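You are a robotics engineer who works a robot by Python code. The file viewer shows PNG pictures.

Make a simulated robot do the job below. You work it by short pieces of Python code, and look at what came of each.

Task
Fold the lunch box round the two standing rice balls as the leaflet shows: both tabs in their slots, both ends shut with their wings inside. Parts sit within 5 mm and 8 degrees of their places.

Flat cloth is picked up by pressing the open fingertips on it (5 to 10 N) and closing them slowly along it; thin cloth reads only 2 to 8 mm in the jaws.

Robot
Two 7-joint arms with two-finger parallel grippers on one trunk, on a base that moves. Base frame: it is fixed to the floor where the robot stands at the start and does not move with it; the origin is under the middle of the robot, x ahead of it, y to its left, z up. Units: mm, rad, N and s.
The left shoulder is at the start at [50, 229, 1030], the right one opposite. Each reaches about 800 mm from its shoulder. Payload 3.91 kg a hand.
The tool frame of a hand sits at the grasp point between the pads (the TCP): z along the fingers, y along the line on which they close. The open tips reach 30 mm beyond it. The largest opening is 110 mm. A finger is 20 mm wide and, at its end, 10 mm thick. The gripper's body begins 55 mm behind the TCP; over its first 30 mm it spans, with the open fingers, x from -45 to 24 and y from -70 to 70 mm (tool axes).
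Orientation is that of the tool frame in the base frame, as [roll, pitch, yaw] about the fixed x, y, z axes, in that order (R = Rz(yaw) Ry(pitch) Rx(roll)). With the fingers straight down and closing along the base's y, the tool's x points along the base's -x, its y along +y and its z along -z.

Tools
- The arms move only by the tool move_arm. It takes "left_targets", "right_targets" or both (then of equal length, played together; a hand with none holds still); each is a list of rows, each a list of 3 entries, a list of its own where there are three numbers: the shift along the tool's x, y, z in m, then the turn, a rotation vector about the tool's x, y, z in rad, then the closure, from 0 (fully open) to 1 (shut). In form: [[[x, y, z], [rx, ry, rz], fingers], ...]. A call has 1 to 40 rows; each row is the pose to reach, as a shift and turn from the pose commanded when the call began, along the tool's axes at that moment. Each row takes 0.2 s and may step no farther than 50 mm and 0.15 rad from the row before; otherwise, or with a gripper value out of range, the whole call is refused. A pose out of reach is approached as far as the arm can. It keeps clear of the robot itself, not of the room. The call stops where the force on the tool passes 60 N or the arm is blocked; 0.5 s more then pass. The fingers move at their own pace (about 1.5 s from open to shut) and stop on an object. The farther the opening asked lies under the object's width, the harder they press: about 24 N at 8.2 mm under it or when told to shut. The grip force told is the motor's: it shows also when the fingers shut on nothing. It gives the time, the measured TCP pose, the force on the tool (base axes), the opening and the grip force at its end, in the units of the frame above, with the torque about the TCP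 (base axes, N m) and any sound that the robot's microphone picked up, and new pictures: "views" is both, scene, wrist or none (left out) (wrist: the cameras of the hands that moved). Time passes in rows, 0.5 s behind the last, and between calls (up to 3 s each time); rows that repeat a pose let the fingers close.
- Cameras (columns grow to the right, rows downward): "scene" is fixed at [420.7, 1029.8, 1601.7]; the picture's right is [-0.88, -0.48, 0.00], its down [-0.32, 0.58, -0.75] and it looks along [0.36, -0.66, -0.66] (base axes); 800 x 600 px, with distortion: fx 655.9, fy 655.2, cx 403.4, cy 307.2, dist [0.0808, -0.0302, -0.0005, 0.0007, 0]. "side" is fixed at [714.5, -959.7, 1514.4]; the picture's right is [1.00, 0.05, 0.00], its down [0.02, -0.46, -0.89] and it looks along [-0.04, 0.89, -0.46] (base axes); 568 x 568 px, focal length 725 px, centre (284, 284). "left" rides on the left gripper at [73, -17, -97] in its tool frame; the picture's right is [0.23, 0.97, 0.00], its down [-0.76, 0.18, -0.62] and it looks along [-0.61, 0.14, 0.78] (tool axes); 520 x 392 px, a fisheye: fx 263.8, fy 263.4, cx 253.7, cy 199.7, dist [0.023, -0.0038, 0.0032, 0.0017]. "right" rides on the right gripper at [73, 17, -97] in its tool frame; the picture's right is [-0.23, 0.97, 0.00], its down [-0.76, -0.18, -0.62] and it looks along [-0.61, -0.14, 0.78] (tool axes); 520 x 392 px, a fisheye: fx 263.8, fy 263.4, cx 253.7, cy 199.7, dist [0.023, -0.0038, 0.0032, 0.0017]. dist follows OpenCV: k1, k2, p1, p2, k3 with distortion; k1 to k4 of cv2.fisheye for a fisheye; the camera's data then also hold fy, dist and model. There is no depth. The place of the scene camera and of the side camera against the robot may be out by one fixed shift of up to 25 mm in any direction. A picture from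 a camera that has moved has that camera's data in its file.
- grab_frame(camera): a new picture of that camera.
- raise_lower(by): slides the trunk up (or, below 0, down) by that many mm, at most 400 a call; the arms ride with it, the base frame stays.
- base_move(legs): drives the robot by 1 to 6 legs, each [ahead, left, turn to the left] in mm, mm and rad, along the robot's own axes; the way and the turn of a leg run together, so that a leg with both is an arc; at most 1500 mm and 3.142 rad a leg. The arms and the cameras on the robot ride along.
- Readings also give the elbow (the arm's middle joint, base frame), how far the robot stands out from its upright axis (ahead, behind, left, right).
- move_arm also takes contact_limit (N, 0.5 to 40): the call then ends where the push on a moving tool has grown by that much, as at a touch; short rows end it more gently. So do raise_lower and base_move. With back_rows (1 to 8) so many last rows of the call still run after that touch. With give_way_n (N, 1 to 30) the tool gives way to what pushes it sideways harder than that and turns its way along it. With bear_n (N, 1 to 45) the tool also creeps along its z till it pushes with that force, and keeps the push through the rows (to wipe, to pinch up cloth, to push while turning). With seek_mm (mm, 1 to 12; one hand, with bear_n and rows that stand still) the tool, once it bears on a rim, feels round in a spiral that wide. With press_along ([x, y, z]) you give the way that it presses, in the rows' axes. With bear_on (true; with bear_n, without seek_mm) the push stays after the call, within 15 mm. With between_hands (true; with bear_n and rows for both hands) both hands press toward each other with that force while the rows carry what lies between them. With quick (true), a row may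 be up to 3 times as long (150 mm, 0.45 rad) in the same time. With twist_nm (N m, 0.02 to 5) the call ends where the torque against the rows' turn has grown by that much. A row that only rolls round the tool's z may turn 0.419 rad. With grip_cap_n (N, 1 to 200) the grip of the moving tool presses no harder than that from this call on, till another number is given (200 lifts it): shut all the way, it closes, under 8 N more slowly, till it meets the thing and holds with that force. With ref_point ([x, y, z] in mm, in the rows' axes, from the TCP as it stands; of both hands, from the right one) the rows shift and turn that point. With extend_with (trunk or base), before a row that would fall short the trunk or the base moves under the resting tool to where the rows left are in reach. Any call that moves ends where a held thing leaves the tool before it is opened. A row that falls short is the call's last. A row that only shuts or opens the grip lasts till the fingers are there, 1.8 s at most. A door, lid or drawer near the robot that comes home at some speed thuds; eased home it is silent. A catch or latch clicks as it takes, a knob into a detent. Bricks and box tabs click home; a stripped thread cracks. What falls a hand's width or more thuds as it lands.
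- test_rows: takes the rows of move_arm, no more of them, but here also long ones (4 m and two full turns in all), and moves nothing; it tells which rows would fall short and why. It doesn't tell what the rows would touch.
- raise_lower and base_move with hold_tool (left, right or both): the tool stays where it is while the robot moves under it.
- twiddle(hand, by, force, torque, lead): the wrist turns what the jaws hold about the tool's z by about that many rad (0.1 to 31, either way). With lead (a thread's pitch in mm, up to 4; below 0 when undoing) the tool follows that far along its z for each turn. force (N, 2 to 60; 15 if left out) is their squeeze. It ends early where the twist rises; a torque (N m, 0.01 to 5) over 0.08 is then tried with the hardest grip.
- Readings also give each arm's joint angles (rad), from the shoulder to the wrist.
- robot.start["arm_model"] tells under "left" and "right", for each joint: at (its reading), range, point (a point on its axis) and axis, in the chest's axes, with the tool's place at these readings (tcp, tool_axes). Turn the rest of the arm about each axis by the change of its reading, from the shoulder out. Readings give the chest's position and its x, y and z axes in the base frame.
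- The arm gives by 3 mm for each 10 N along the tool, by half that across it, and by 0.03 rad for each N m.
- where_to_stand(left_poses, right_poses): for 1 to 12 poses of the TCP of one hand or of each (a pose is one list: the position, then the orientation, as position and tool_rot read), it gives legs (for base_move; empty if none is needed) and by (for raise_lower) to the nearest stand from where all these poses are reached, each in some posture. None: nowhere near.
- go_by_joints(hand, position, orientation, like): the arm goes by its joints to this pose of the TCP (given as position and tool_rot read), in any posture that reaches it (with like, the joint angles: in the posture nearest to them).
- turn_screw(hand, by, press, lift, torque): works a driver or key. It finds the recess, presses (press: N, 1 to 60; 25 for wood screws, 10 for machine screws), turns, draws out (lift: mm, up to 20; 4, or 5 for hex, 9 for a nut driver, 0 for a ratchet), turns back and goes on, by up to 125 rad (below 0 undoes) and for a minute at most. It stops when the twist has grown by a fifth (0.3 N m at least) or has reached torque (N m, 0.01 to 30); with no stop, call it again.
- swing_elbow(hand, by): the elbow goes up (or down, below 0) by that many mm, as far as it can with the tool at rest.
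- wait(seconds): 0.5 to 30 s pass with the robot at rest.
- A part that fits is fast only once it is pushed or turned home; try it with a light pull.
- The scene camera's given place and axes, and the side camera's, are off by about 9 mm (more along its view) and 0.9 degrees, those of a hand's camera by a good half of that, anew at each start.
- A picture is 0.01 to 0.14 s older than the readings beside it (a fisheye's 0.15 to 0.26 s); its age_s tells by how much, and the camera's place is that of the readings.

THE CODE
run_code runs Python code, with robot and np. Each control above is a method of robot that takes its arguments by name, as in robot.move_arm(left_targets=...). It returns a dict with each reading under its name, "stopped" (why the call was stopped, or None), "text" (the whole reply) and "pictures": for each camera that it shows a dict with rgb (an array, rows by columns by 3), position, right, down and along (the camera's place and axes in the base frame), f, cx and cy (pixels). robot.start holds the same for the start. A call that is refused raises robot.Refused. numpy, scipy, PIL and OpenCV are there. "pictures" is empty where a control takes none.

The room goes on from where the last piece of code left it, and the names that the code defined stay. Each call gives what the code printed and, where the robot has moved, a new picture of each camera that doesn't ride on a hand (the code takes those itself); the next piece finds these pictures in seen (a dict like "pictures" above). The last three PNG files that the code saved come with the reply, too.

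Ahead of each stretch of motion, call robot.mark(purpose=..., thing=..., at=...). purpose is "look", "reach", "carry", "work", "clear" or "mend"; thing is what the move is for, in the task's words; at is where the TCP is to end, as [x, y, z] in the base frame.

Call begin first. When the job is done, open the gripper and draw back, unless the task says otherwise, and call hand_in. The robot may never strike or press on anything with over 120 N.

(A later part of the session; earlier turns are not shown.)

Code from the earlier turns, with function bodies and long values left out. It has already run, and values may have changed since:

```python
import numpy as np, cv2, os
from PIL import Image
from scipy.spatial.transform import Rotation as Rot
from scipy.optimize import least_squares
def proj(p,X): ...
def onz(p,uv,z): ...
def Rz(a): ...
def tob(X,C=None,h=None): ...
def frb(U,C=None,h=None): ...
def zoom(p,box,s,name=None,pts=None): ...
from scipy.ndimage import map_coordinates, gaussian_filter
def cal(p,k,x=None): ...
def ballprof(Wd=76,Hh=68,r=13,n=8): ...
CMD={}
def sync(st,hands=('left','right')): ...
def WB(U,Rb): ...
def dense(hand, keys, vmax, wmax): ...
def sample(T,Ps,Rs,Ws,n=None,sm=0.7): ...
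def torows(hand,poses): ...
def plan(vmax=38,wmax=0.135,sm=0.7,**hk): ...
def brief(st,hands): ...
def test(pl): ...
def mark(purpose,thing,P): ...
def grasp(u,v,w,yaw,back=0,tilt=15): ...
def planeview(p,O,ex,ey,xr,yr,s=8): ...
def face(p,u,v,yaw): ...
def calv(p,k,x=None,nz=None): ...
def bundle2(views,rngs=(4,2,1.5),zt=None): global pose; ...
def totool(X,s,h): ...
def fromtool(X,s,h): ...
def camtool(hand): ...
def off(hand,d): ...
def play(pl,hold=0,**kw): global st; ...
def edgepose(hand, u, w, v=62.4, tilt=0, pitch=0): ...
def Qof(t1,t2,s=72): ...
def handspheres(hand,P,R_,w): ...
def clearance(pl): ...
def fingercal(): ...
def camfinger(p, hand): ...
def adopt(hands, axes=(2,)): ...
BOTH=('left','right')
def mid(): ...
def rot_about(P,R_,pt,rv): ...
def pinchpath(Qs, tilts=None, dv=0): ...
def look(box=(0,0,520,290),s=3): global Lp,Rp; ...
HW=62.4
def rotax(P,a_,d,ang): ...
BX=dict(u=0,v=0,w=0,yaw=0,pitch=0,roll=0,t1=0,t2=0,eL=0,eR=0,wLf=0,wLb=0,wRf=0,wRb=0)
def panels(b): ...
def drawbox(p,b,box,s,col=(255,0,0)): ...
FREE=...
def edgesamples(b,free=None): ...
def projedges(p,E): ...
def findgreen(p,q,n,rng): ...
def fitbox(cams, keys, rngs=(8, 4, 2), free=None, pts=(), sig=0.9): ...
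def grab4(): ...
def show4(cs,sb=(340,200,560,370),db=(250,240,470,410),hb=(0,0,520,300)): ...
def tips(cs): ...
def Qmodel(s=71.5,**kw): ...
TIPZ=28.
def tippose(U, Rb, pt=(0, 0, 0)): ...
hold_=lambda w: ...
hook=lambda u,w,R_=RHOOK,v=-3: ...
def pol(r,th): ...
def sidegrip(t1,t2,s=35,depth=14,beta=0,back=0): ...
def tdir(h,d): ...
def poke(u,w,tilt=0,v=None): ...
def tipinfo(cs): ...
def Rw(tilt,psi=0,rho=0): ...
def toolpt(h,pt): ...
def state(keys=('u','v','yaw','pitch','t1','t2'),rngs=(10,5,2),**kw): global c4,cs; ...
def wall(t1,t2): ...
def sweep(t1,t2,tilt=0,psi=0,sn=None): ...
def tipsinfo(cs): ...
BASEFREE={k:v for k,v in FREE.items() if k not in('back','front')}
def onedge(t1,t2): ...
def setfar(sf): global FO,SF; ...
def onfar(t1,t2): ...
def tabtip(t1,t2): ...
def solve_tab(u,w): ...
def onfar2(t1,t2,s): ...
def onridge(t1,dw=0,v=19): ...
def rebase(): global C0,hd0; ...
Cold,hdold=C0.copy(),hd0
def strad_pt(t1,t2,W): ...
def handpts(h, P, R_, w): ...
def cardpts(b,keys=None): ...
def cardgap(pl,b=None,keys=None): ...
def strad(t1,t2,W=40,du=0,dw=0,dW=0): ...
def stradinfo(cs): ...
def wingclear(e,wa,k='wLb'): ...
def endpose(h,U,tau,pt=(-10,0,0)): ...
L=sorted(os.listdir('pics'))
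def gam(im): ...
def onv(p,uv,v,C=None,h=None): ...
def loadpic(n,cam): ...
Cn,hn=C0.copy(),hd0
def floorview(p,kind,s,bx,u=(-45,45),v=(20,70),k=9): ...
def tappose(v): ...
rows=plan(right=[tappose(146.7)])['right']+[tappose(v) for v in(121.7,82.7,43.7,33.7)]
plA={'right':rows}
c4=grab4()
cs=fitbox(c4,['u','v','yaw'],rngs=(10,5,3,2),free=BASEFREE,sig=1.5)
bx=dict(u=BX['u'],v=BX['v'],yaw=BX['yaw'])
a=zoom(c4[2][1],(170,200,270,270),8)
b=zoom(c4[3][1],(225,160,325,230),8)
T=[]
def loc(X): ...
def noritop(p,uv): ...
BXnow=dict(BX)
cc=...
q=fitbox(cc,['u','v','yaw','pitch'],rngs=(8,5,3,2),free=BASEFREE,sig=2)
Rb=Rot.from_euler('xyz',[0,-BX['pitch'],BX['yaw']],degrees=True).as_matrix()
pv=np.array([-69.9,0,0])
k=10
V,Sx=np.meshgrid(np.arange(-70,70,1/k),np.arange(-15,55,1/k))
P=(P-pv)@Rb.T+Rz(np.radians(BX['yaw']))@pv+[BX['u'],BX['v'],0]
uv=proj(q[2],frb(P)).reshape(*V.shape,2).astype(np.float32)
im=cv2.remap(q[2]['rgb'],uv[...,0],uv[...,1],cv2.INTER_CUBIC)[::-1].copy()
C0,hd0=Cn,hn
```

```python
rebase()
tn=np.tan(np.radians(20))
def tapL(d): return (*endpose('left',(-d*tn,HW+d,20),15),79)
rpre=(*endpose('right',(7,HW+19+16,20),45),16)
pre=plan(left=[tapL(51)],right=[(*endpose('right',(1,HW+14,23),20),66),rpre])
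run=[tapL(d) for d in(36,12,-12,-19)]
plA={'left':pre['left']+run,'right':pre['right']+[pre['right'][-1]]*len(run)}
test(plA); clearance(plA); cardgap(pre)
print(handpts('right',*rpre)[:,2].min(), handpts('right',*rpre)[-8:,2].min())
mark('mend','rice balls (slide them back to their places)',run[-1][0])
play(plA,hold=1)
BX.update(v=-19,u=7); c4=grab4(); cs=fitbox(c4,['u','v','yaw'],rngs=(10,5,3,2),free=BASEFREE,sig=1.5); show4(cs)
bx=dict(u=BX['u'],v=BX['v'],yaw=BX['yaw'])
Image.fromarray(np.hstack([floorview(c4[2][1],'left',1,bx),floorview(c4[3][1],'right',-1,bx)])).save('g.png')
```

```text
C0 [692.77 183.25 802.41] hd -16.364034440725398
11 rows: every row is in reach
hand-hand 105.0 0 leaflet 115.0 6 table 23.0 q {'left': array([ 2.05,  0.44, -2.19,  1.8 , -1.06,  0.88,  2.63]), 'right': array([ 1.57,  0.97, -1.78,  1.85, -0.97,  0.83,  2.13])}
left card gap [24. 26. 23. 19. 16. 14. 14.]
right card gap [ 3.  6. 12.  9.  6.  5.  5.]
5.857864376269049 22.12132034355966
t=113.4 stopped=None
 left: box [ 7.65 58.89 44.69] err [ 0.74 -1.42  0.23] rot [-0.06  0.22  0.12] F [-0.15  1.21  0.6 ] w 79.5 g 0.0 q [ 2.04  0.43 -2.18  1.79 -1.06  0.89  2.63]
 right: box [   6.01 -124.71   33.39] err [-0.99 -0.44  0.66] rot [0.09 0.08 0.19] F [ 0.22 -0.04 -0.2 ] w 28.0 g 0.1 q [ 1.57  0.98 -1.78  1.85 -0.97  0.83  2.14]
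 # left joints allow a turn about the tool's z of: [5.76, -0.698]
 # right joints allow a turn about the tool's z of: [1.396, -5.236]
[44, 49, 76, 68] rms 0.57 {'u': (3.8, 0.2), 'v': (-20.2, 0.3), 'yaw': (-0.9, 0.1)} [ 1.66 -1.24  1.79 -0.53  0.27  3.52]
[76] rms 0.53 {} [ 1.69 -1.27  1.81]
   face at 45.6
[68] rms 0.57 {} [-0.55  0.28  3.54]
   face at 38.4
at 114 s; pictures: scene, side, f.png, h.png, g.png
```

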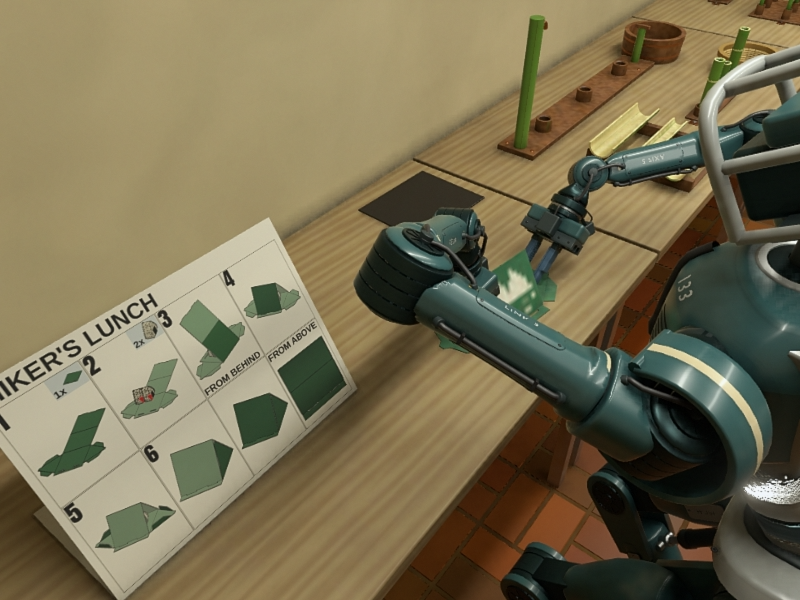

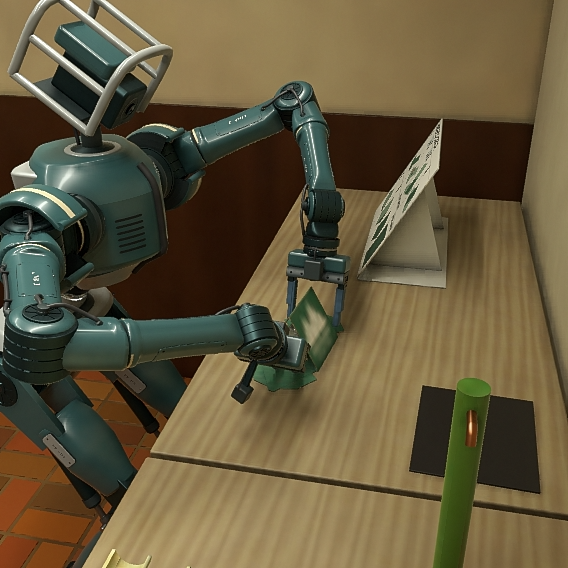

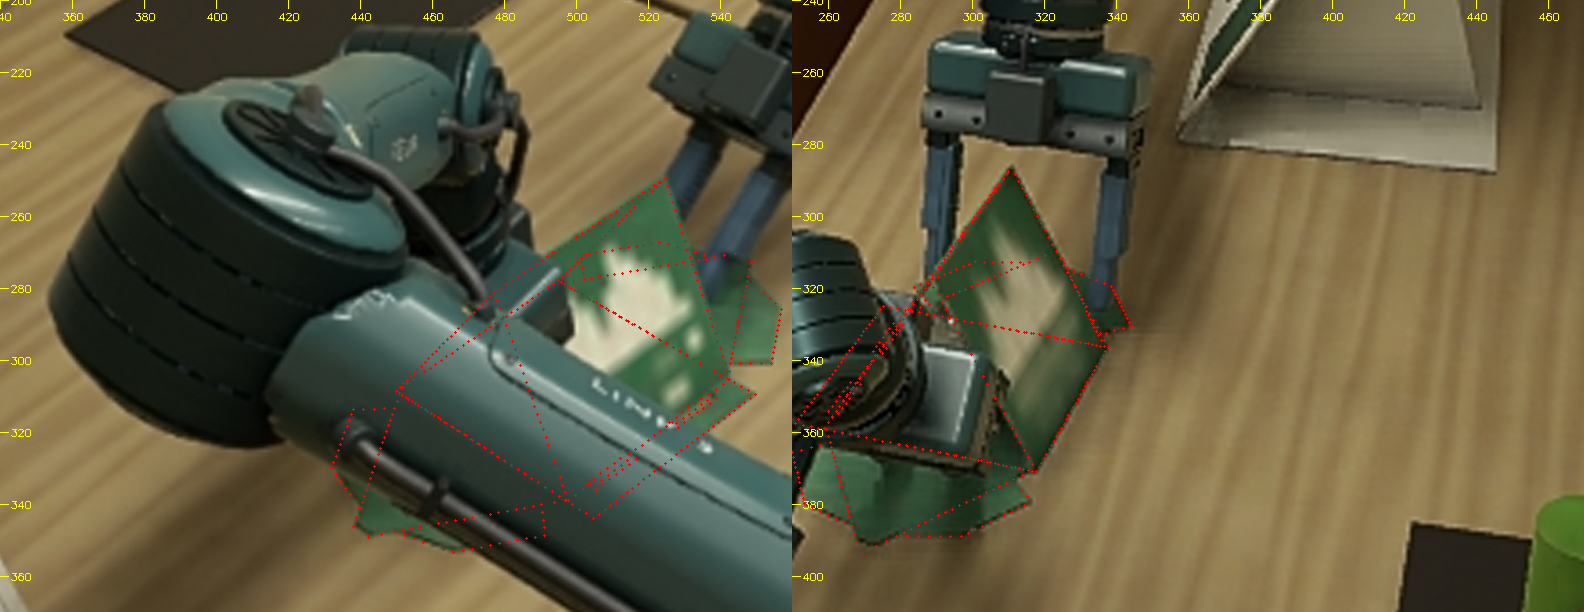

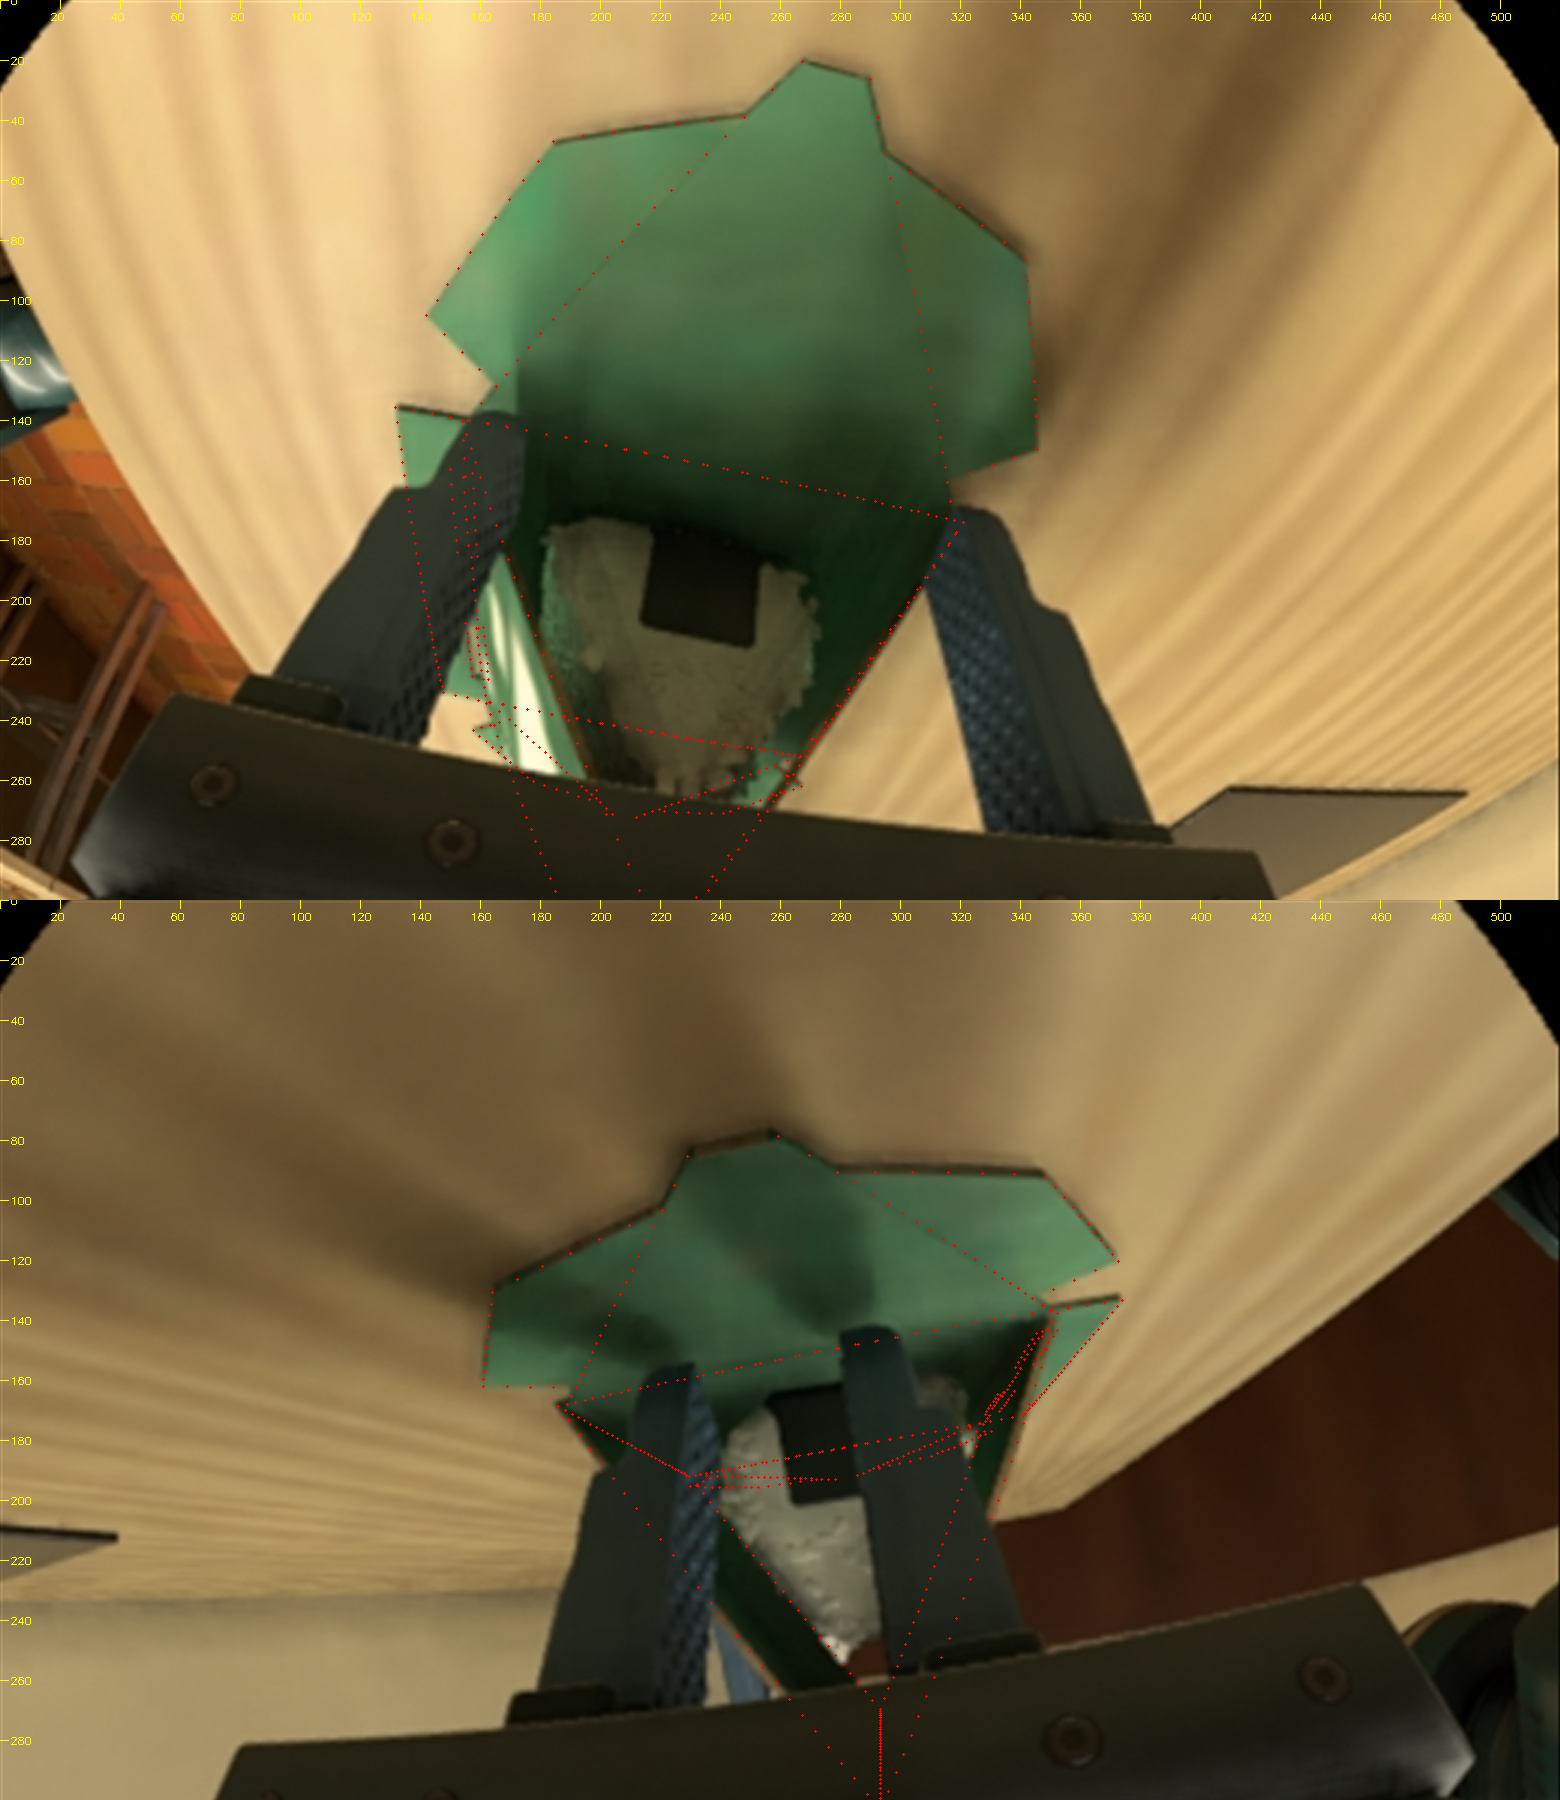

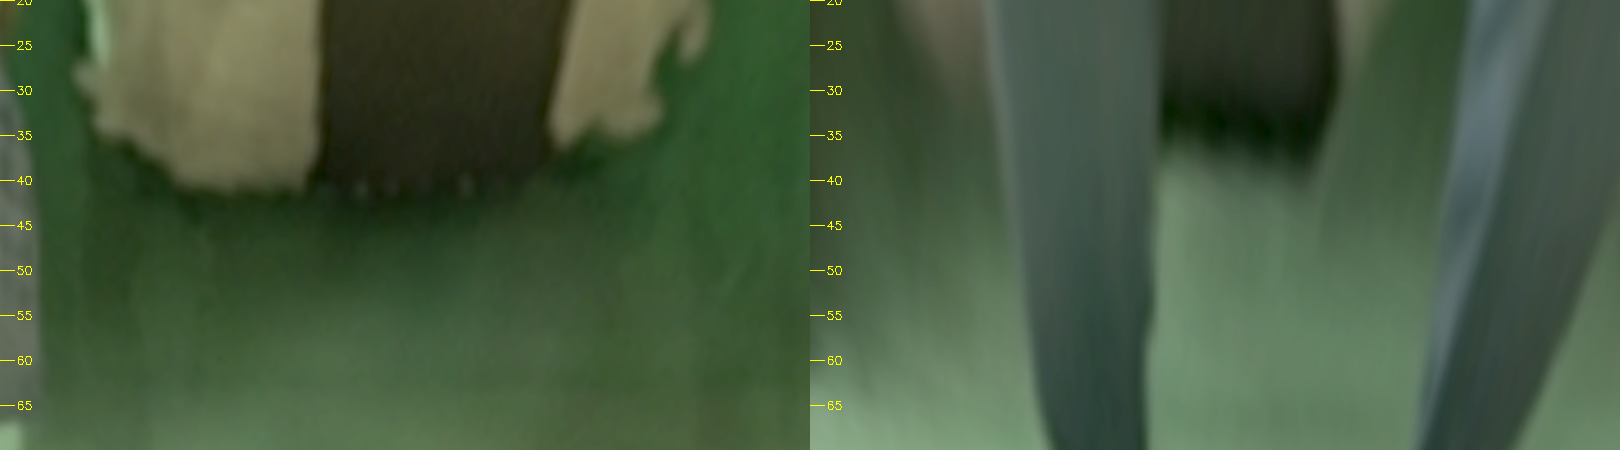

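```python
st=robot.wait(seconds=0.5); brief(st,BOTH)
print([round(w) for P,R_,w in plA['right']])
c4=grab4(); cs=fitbox(c4,['u','v','yaw'],rngs=(3,2),free=BASEFREE,sig=1.5)
a=zoom(c4[2][1],(175,160,285,235),7); b=zoom(c4[3][1],(225,140,335,215),7)
Image.fromarray(gam(np.hstack([a,b]))).save('f.png')
for i,h in((2,'left'),(3,'right')):
    Pt,Rt=camfinger(cs[i],h); print(h,'cam',loc(tob(Pt+Rt@[-10,0,30])),'read',loc(tob(fromtool([-10,0,TIPZ],st,h))),'cmd',loc(toolpt(h,(-10,0,0))))
```

```text
t=114.2 stopped=None
 left: box [ 7.65 58.89 44.69] err [ 0.74 -1.42  0.23] rot [-0.06  0.22  0.12] F [0.31 0.72 0.2 ] w 79.5 g 0.0 q [ 2.04  0.43 -2.18  1.79 -1.06  0.89  2.63]
 right: box [   6.04 -124.8    33.39] err [-0.96 -0.53  0.66] rot [0.09 0.08 0.19] F [ 0.11 -0.38  0.1 ] w 15.9 g 0.1 q [ 1.57  0.98 -1.78  1.85 -0.97  0.83  2.14]
 # left_mean force: [0.01, 0.21, 0.53]
 # right_mean force: [0.0, 0.06, -0.13]
[79, 65, 51, 37, 23, 16, 16, 16, 16, 16, 16]
[46, 49, 75, 68] rms 0.57 {'u': (3.8, 0.2), 'v': (-20.2, 0.3), 'yaw': (-0.9, 0.1)} [ 1.6  -1.27  1.72 -0.49 -0.04  3.45]
left cam [ 3.84 61.77 20.9 ] read [ 2.94 62.31 20.17] cmd [ 2.17 63.62 20.  ]
right cam [  5.38 -75.39  19.99] read [  3.52 -77.73  20.62] cmd [  4.39 -77.16  20.  ]
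at 114 s; pictures: scene, side, f.png
```

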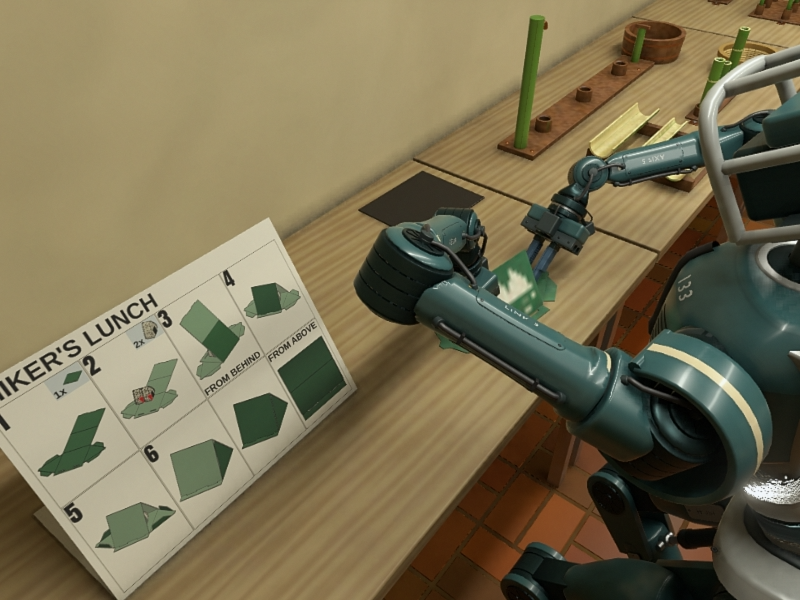

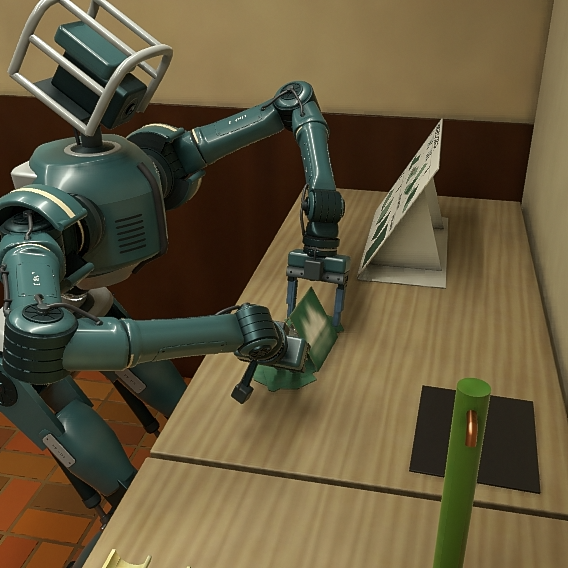

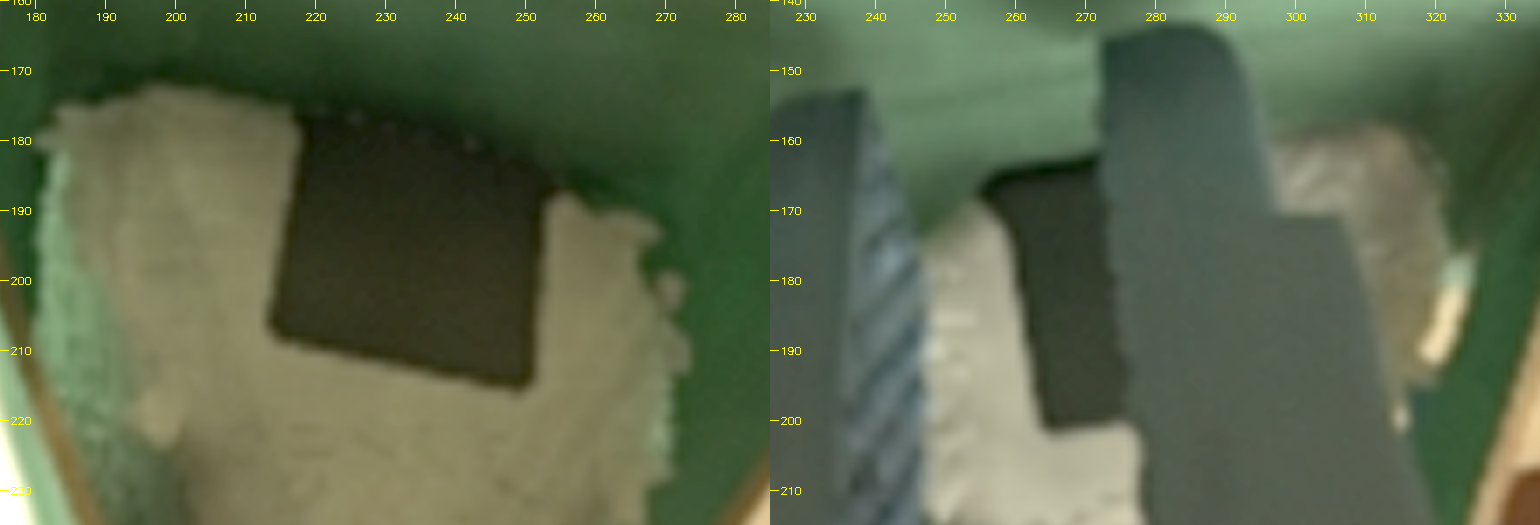

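```python
noritop(cs[2],[(213.3,208),(251,216.2)])
print(loc(tob(onz(cs[2],np.array([(197,172),(215,174.5),(243,180)]),C0[2]+1.5))))
print(loc(tob(onz(cs[3],np.array([(255.5,164.5),(271,162)]),C0[2]+1.5))), loc(tob(onz(cs[3],np.array([(263.5,202),(276,200.5)]),C0[2]+28))))
print(loc(onv(cs[3],[(263.5,202),(276,200.5),(255.5,164.5)],BX['v']-40)))
```

```text
top corners [-9.46 40.22 15.02 38.77] mid [ 2.78 39.49] yaw -3.4 len 24.5
[[-24.84  40.32   1.5 ]
 [-12.41  41.3    1.5 ]
 [  7.11  41.3    1.5 ]]
[[ 11.77 -38.62   1.5 ]
 [  0.52 -37.21   1.5 ]] [[ 11.8  -26.43  28.  ]
 [  2.61 -21.06  28.  ]]
[[ 10.53 -39.85  29.41]
 [  1.73 -39.98  29.93]
 [ 11.65 -39.83   1.81]]
at 114 s; pictures: none, as the robot has not moved
```

```python
rebase()
CMD['left']=(off('left',[1.0,-1.3,0.5]),CMD['left'][1])
plA=plan(vmax=16,right=[(*endpose('right',(1.5,60,20),45),16),(*endpose('right',(1.5,44,20),45),16),(*endpose('right',(1.5,37.0,20),45),16,0.2)])
cardgap(plA)
mark('mend','right rice ball (square it)',plA['right'][-1][0])
play(plA,hold=1,grip_cap_n=200)
TW=-2; V0=117
plB=plan(right=[(*endpose('right',(1,78,22),43),16),(*endpose('right',(0,108,22),15),72),(*endpose('right',(0,V0,11),TW),98)],
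         left=[(*endpose('left',(1,85,21),10),85),(*endpose('left',(0,V0,11),TW),98)])
test(plB); clearance(plB); cardgap(plB)
mark('reach','wings of both ends',plB['right'][-1][0])
play(plB,hold=1,grip_cap_n=200)
c4=grab4(); cs=fitbox(c4,['u','v','yaw'],rngs=(5,3,2),free=BASEFREE,sig=1.5); show4(cs)
for i,h in((2,'left'),(3,'right')):
    Pt,Rt=camfinger(cs[i],h); print(h,'cam',loc(tob(Pt+Rt@[-10,0,30])),'read',loc(tob(fromtool([-10,0,TIPZ],st,h))),'cmd',loc(toolpt(h,(-10,0,0))))
bx=dict(u=BX['u'],v=BX['v'],yaw=BX['yaw'])
Image.fromarray(np.vstack([np.hstack([floorview(c4[2][1],'left',1,bx),floorview(c4[3][1],'right',-1,bx)]),gam(np.hstack([zoom(c4[2][1],(170,205,260,280),9),zoom(c4[3][1],(235,205,325,280),9)]))])).save('g.png')
```

```text
C0 [690.7  162.82 802.41] hd -17.231328103113135
right card gap [5. 5. 5. 5. 5. 5. 5.]
t=115.8 stopped=None
 right: box [  1.79 -66.89  32.69] err [ 0.29 -3.02 -0.04] rot [0.01 0.25 0.22] F [ 0.05 -0.51 -0.5 ] w 15.9 g 0.2 q [ 1.59  0.89 -1.8   1.88 -1.04  0.75  2.27]
 # right joints allow a turn about the tool's z of: [1.396, -5.411]
10 rows: every row is in reach
hand-hand 114.0 0 leaflet 137.0 3 table 25.0 q {'left': array([ 2.12,  0.36, -2.29,  1.79, -1.12,  1.06,  2.67]), 'right': array([ 1.92,  0.62, -2.02,  1.86, -1.37,  1.3 ,  2.73])}
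right card gap [ 5.  6.  8.  9. 11. 13. 14. 13. 11. 11.]
left card gap [ 2.  5. 13. 16. 15. 14. 13. 11. 11. 11.]
t=118.3 stopped=None
 right: box [  -0.87 -127.19   39.29] err [-0.87 -1.17 -0.04] rot [-0.26  0.06 -0.09] F [ 0.72 -0.3   0.  ] w 98.2 g 0.0 q [ 1.94  0.63 -2.03  1.86 -1.36  1.29  2.72]
 left: box [ -0.7  126.13  38.79] err [-0.7   0.11 -0.54] rot [-0.09  0.06 -0.11] F [ 0.97  0.93 -0.6 ] w 97.1 g 0.1 q [ 2.12  0.36 -2.28  1.79 -1.12  1.06  2.67]
 # left joints allow a turn about the tool's z of: [5.76, -0.524]
 # right joints allow a turn about the tool's z of: [0.349, -5.76]
[68, 71, 57, 56] rms 0.4 {'u': (-0.0, 0.2), 'v': (-0.4, 0.3), 'yaw': (0.2, 0.1)} [ 2.27 -0.48 -0.63 -1.87 -0.34  0.17]
left cam [  1.01 118.24  10.88] read [ -0.16 117.51  10.45] cmd [  0.47 117.37  11.  ]
right cam [   1.54 -117.05   10.45] read [  -1.48 -117.83   10.95] cmd [  -0.47 -116.63   11.  ]
[57] rms 0.22 {} [ 2.31 -0.49 -0.63]
   face at 40.3
[56] rms 0.27 {} [-1.91 -0.36  0.19]
   face at 34.7
at 118 s; pictures: scene, side, f.png, h.png, g.png
```

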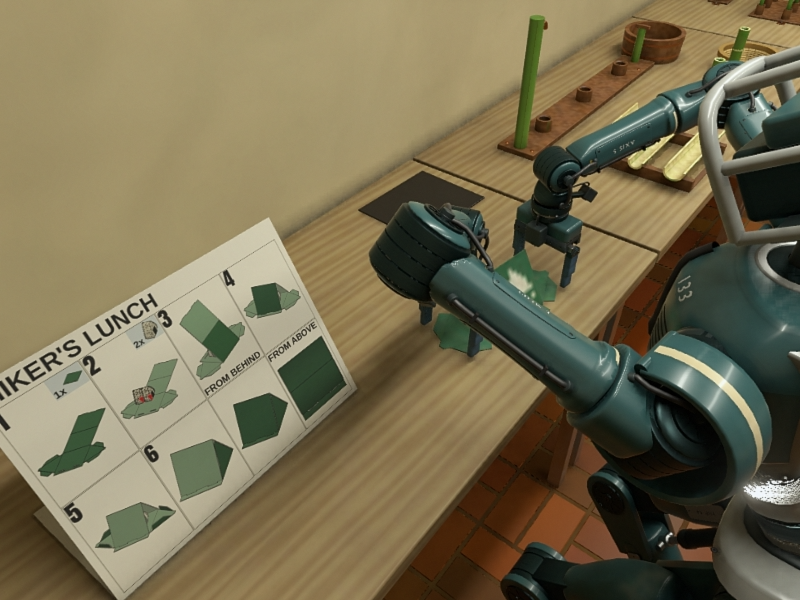

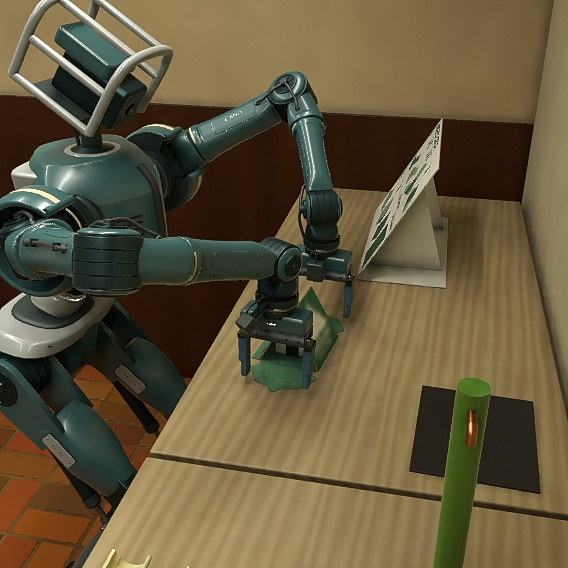

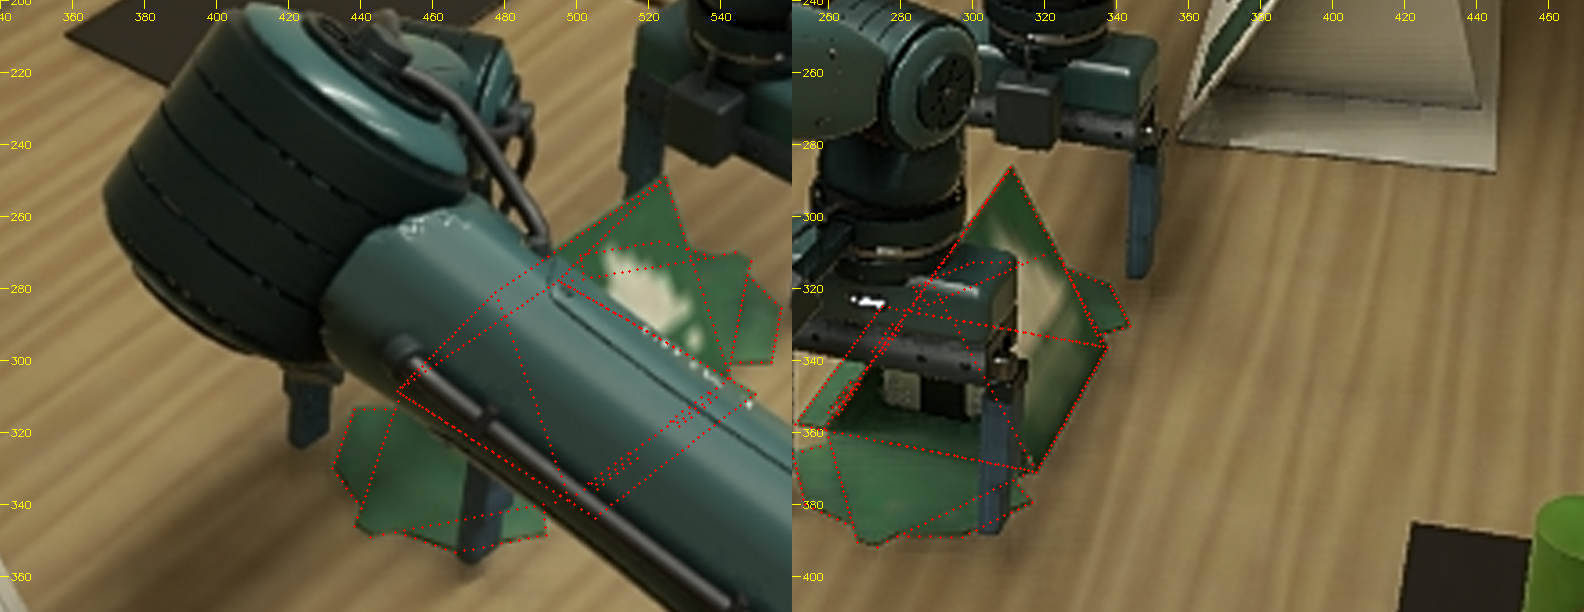

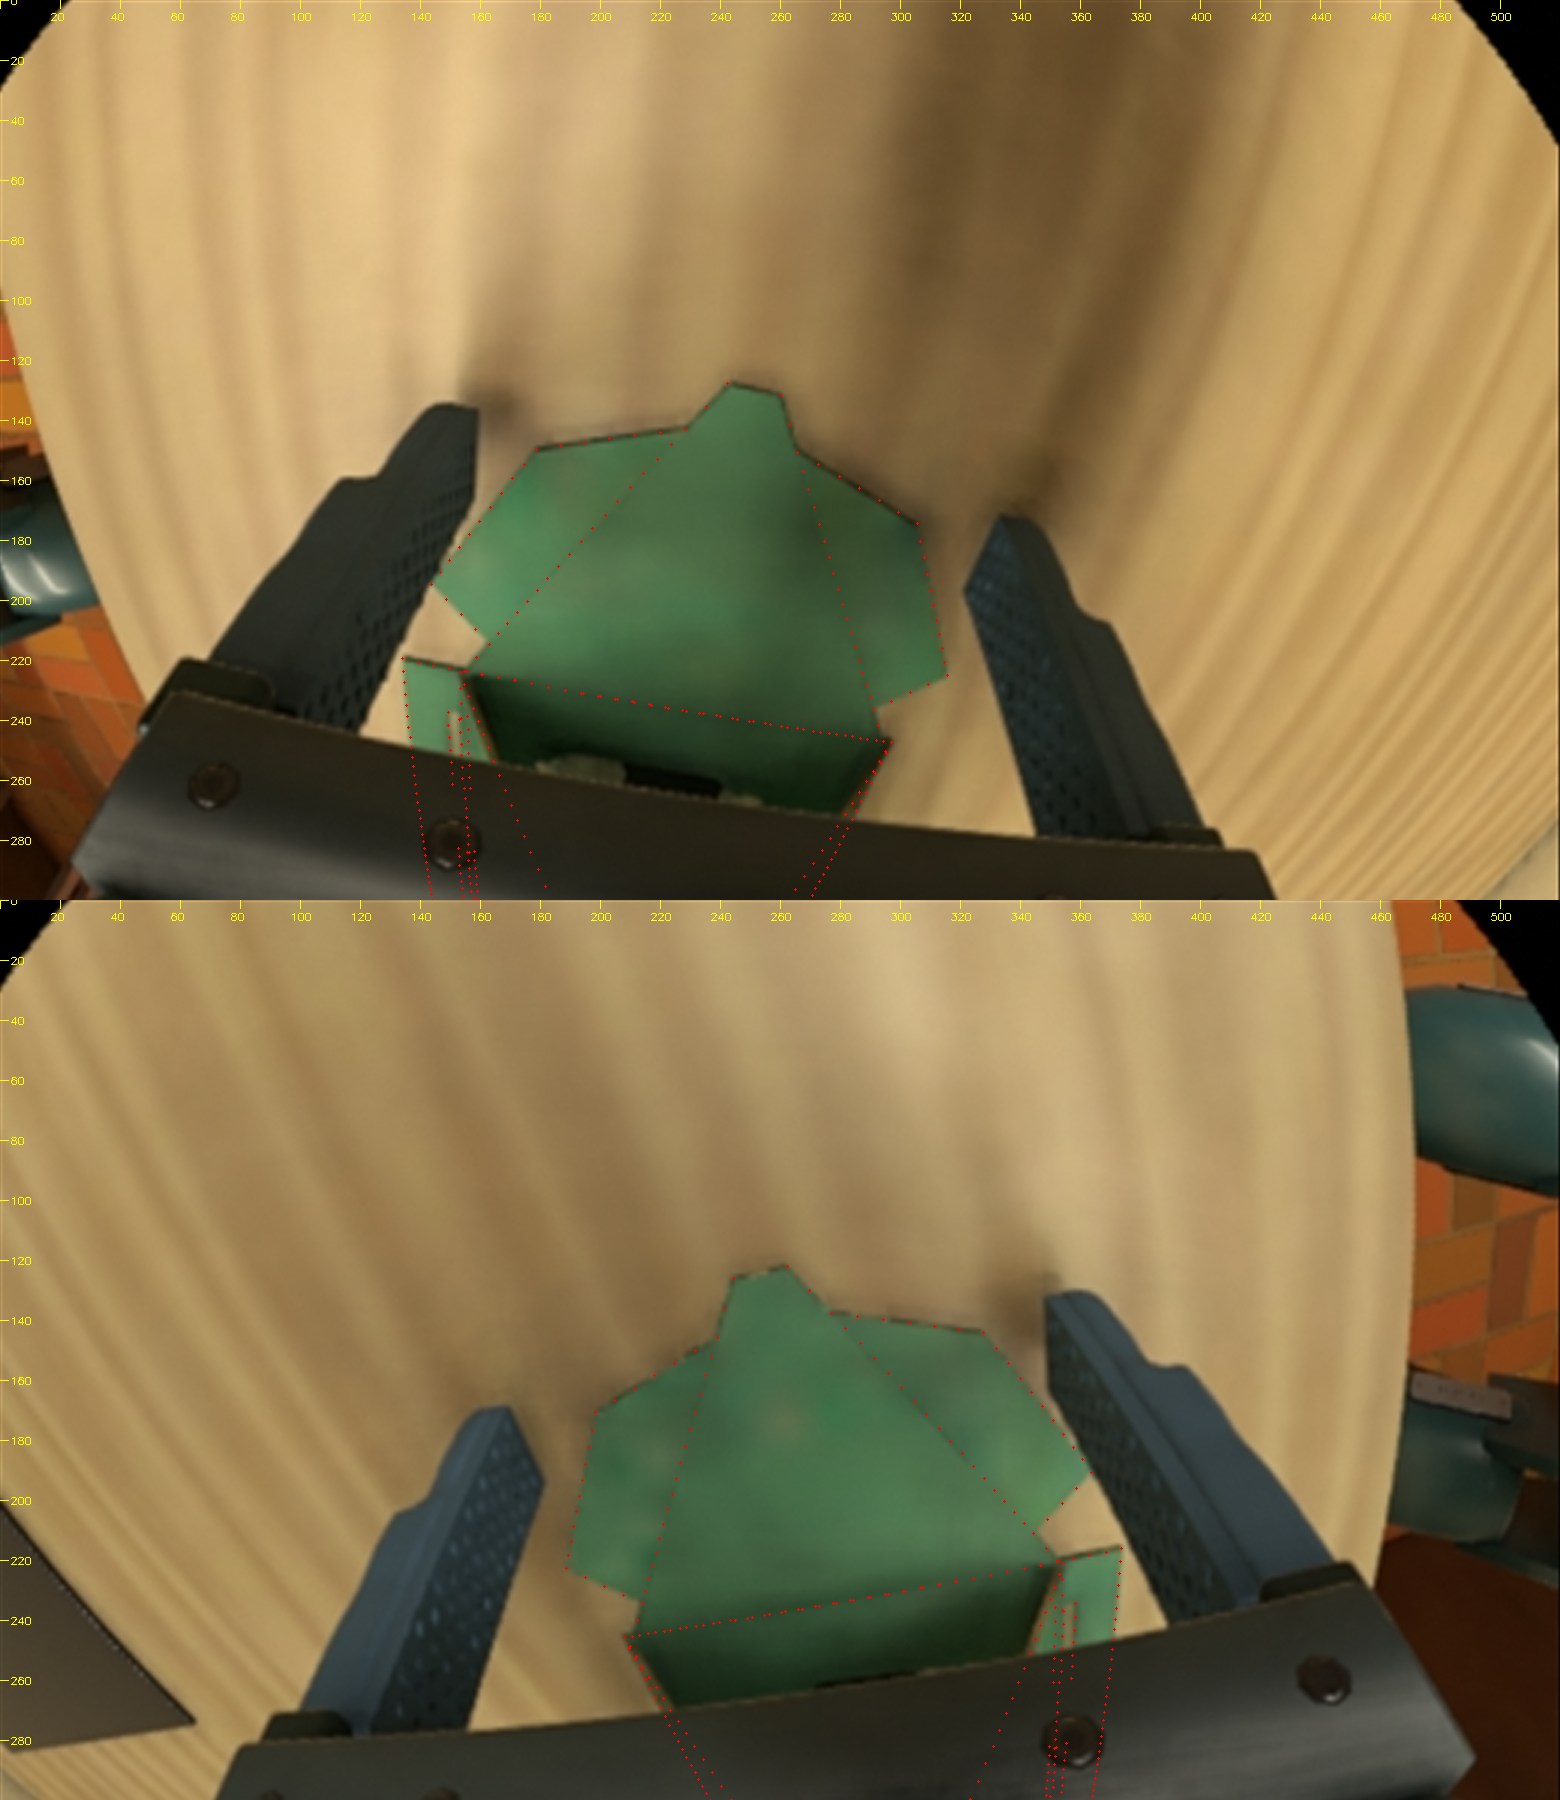

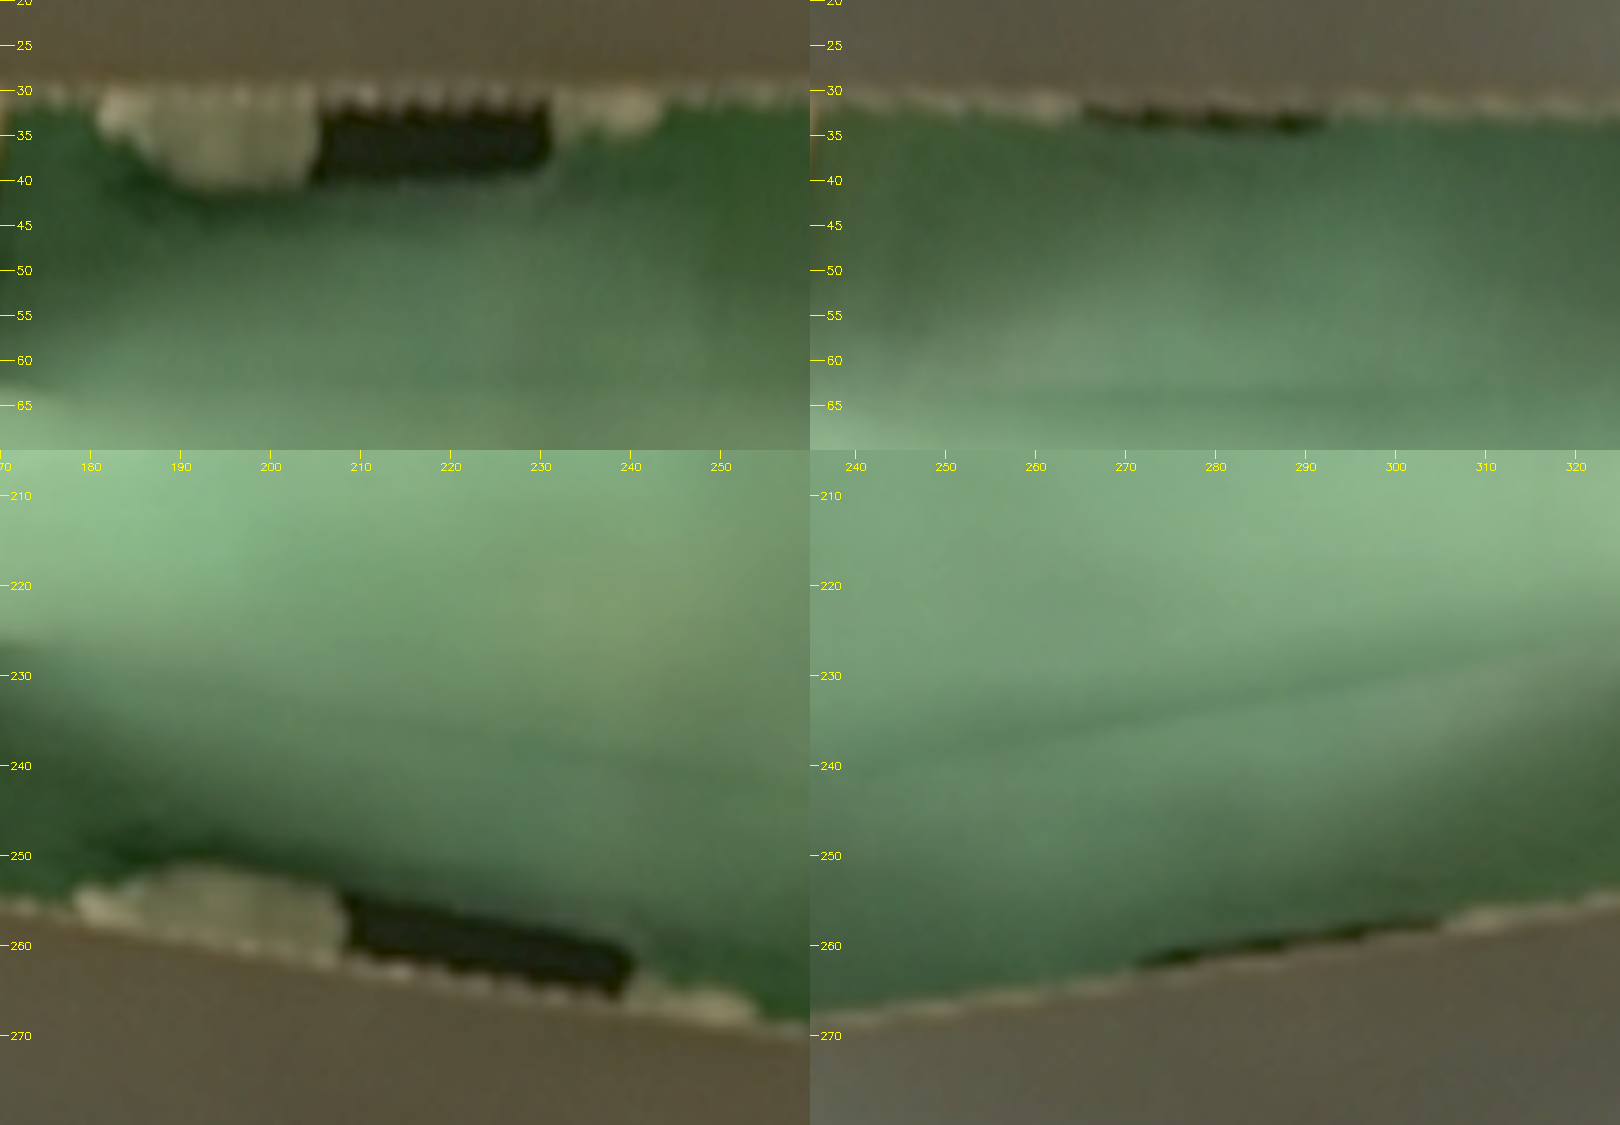

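```python
im=np.array(Image.open('c2.png').convert('RGB')); imf=im.astype(float)
b0={**BX,'u':0,'v':0,'yaw':0,'pitch':0,'t1':0,'t2':0}; pn=panels(b0)
E=[]
for k,idx in FREE.items():
    P=pn[k][:,:2]; c=P.mean(0)
    for i in idx:
        A_,B_=P[i],P[(i+1)%len(P)]; l=np.linalg.norm(B_-A_)
        if l<14 or (k=='base' and i==0) or (k=='base' and i==2): continue
        n=np.array([(B_-A_)[1],-(B_-A_)[0]])/l; n*=np.sign(n@((A_+B_)/2-c))
        for t in np.linspace(5/l,1-5/l,max(1,int(l/6))): E.append(np.r_[A_+t*(B_-A_),n,(B_-A_)/l])
E=np.array(E)
src_=np.array([(276,62.4),(276,-62.4),(55.7,-62.4),(-69.9,-62.4),(-69.9,62.4),(-39.3,126),(-39.3,-126),(39.3,-126),(39.3,126)],float)
dst_=np.array([(670,537),(945,645),(603,907),(405,1055),(137,952),(42,862),(590,1073),(718,975),(180,768)],float)
Hm=cv2.findHomography(src_,dst_)[0]; x=np.r_[(Hm/Hm[2,2]).ravel()[:8],0]
def hp(x,P):
    q=np.c_[P,np.ones(len(P))]@np.r_[x[:8],1].reshape(3,3).T; return q[:,:2]/q[:,2:]
def nrm(x):
    q=hp(x,E[:,:2]); t=hp(x,E[:,:2]+E[:,4:6])-q; n=np.c_[t[:,1],-t[:,0]]; n/=np.linalg.norm(n,axis=1)[:,None]
    n*=np.sign(((hp(x,E[:,:2]+E[:,2:4])-q)*n).sum(1))[:,None]; return q,n
G=gaussian_filter(imf[...,0],2)
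for it in range(3):
    q,n=nrm(x); s=np.arange(-16,22,0.5); ob=[]
    for a,b in zip(q,n):
        pr=map_coordinates(G,[a[1]+s*b[1],a[0]+s*b[0]],order=1); ob.append(a+s[np.argmax(np.gradient(pr))]*b)
    ob=np.array(ob); ok=~((q[:,0]>225)&(q[:,0]<500)&(q[:,1]<850))
    def res(x):
        q,n=nrm(x); return (((ob-q)*n).sum(1)-x[8])[ok]
    so=least_squares(res,x,loss='soft_l1',x_scale='jac'); x=so.x
print('rms',so.fun.std(),'outline',x[8]); T_=hp(x,np.array([(0,0),(0,22),(0,-22),(1,0),(0,1.)])); print(T_,T_[3]-T_[0],T_[4]-T_[0])
out=im.copy()
for k,P in pn.items():
    for i in range(len(P)):
        for a in hp(x,P[i,:2]+(P[(i+1)%len(P),:2]-P[i,:2])*np.linspace(0,1,12)[:,None]): cv2.circle(out,(int(a[0]),int(a[1])),1,(0,0,255),-1)
for a in T_[:3]: cv2.line(out,(int(a[0]),int(a[1])),(int(a[0]),640),(0,255,255),1)
for dz in(0,):
    pr=ballprof(63,60,13)
    for vv in(-38.2,-6,6,38.2):
        for a,z_ in zip(hp(x,np.c_[pr[:,0],np.full(len(pr),vv)]),pr[:,1]): cv2.circle(out,(int(a[0]),int(a[1]-(z_+22)*2.4)),1,(255,255,0),-1)
Image.fromarray(cv2.resize(out[500:1120],None,fx=1.6,fy=1.6)).save('f.png')
for y in(300,700,1000,1250): print(y,np.argmin(G[y-20:y+20,:30].mean(0)),960+np.argmin(G[y-20:y+20,960:].mean(0)))
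```

```text
rms 1.3809122848811142 outline 6.009960080117603
[[379.58 919.5 ]
 [331.58 901.64]
 [427.61 937.37]
 [381.13 918.33]
 [377.4  918.69]] [ 1.56 -1.18] [-2.18 -0.81]
300 0 996
700 0 995
1000 0 995
1250 0 994
at 118 s; pictures: f.png
```

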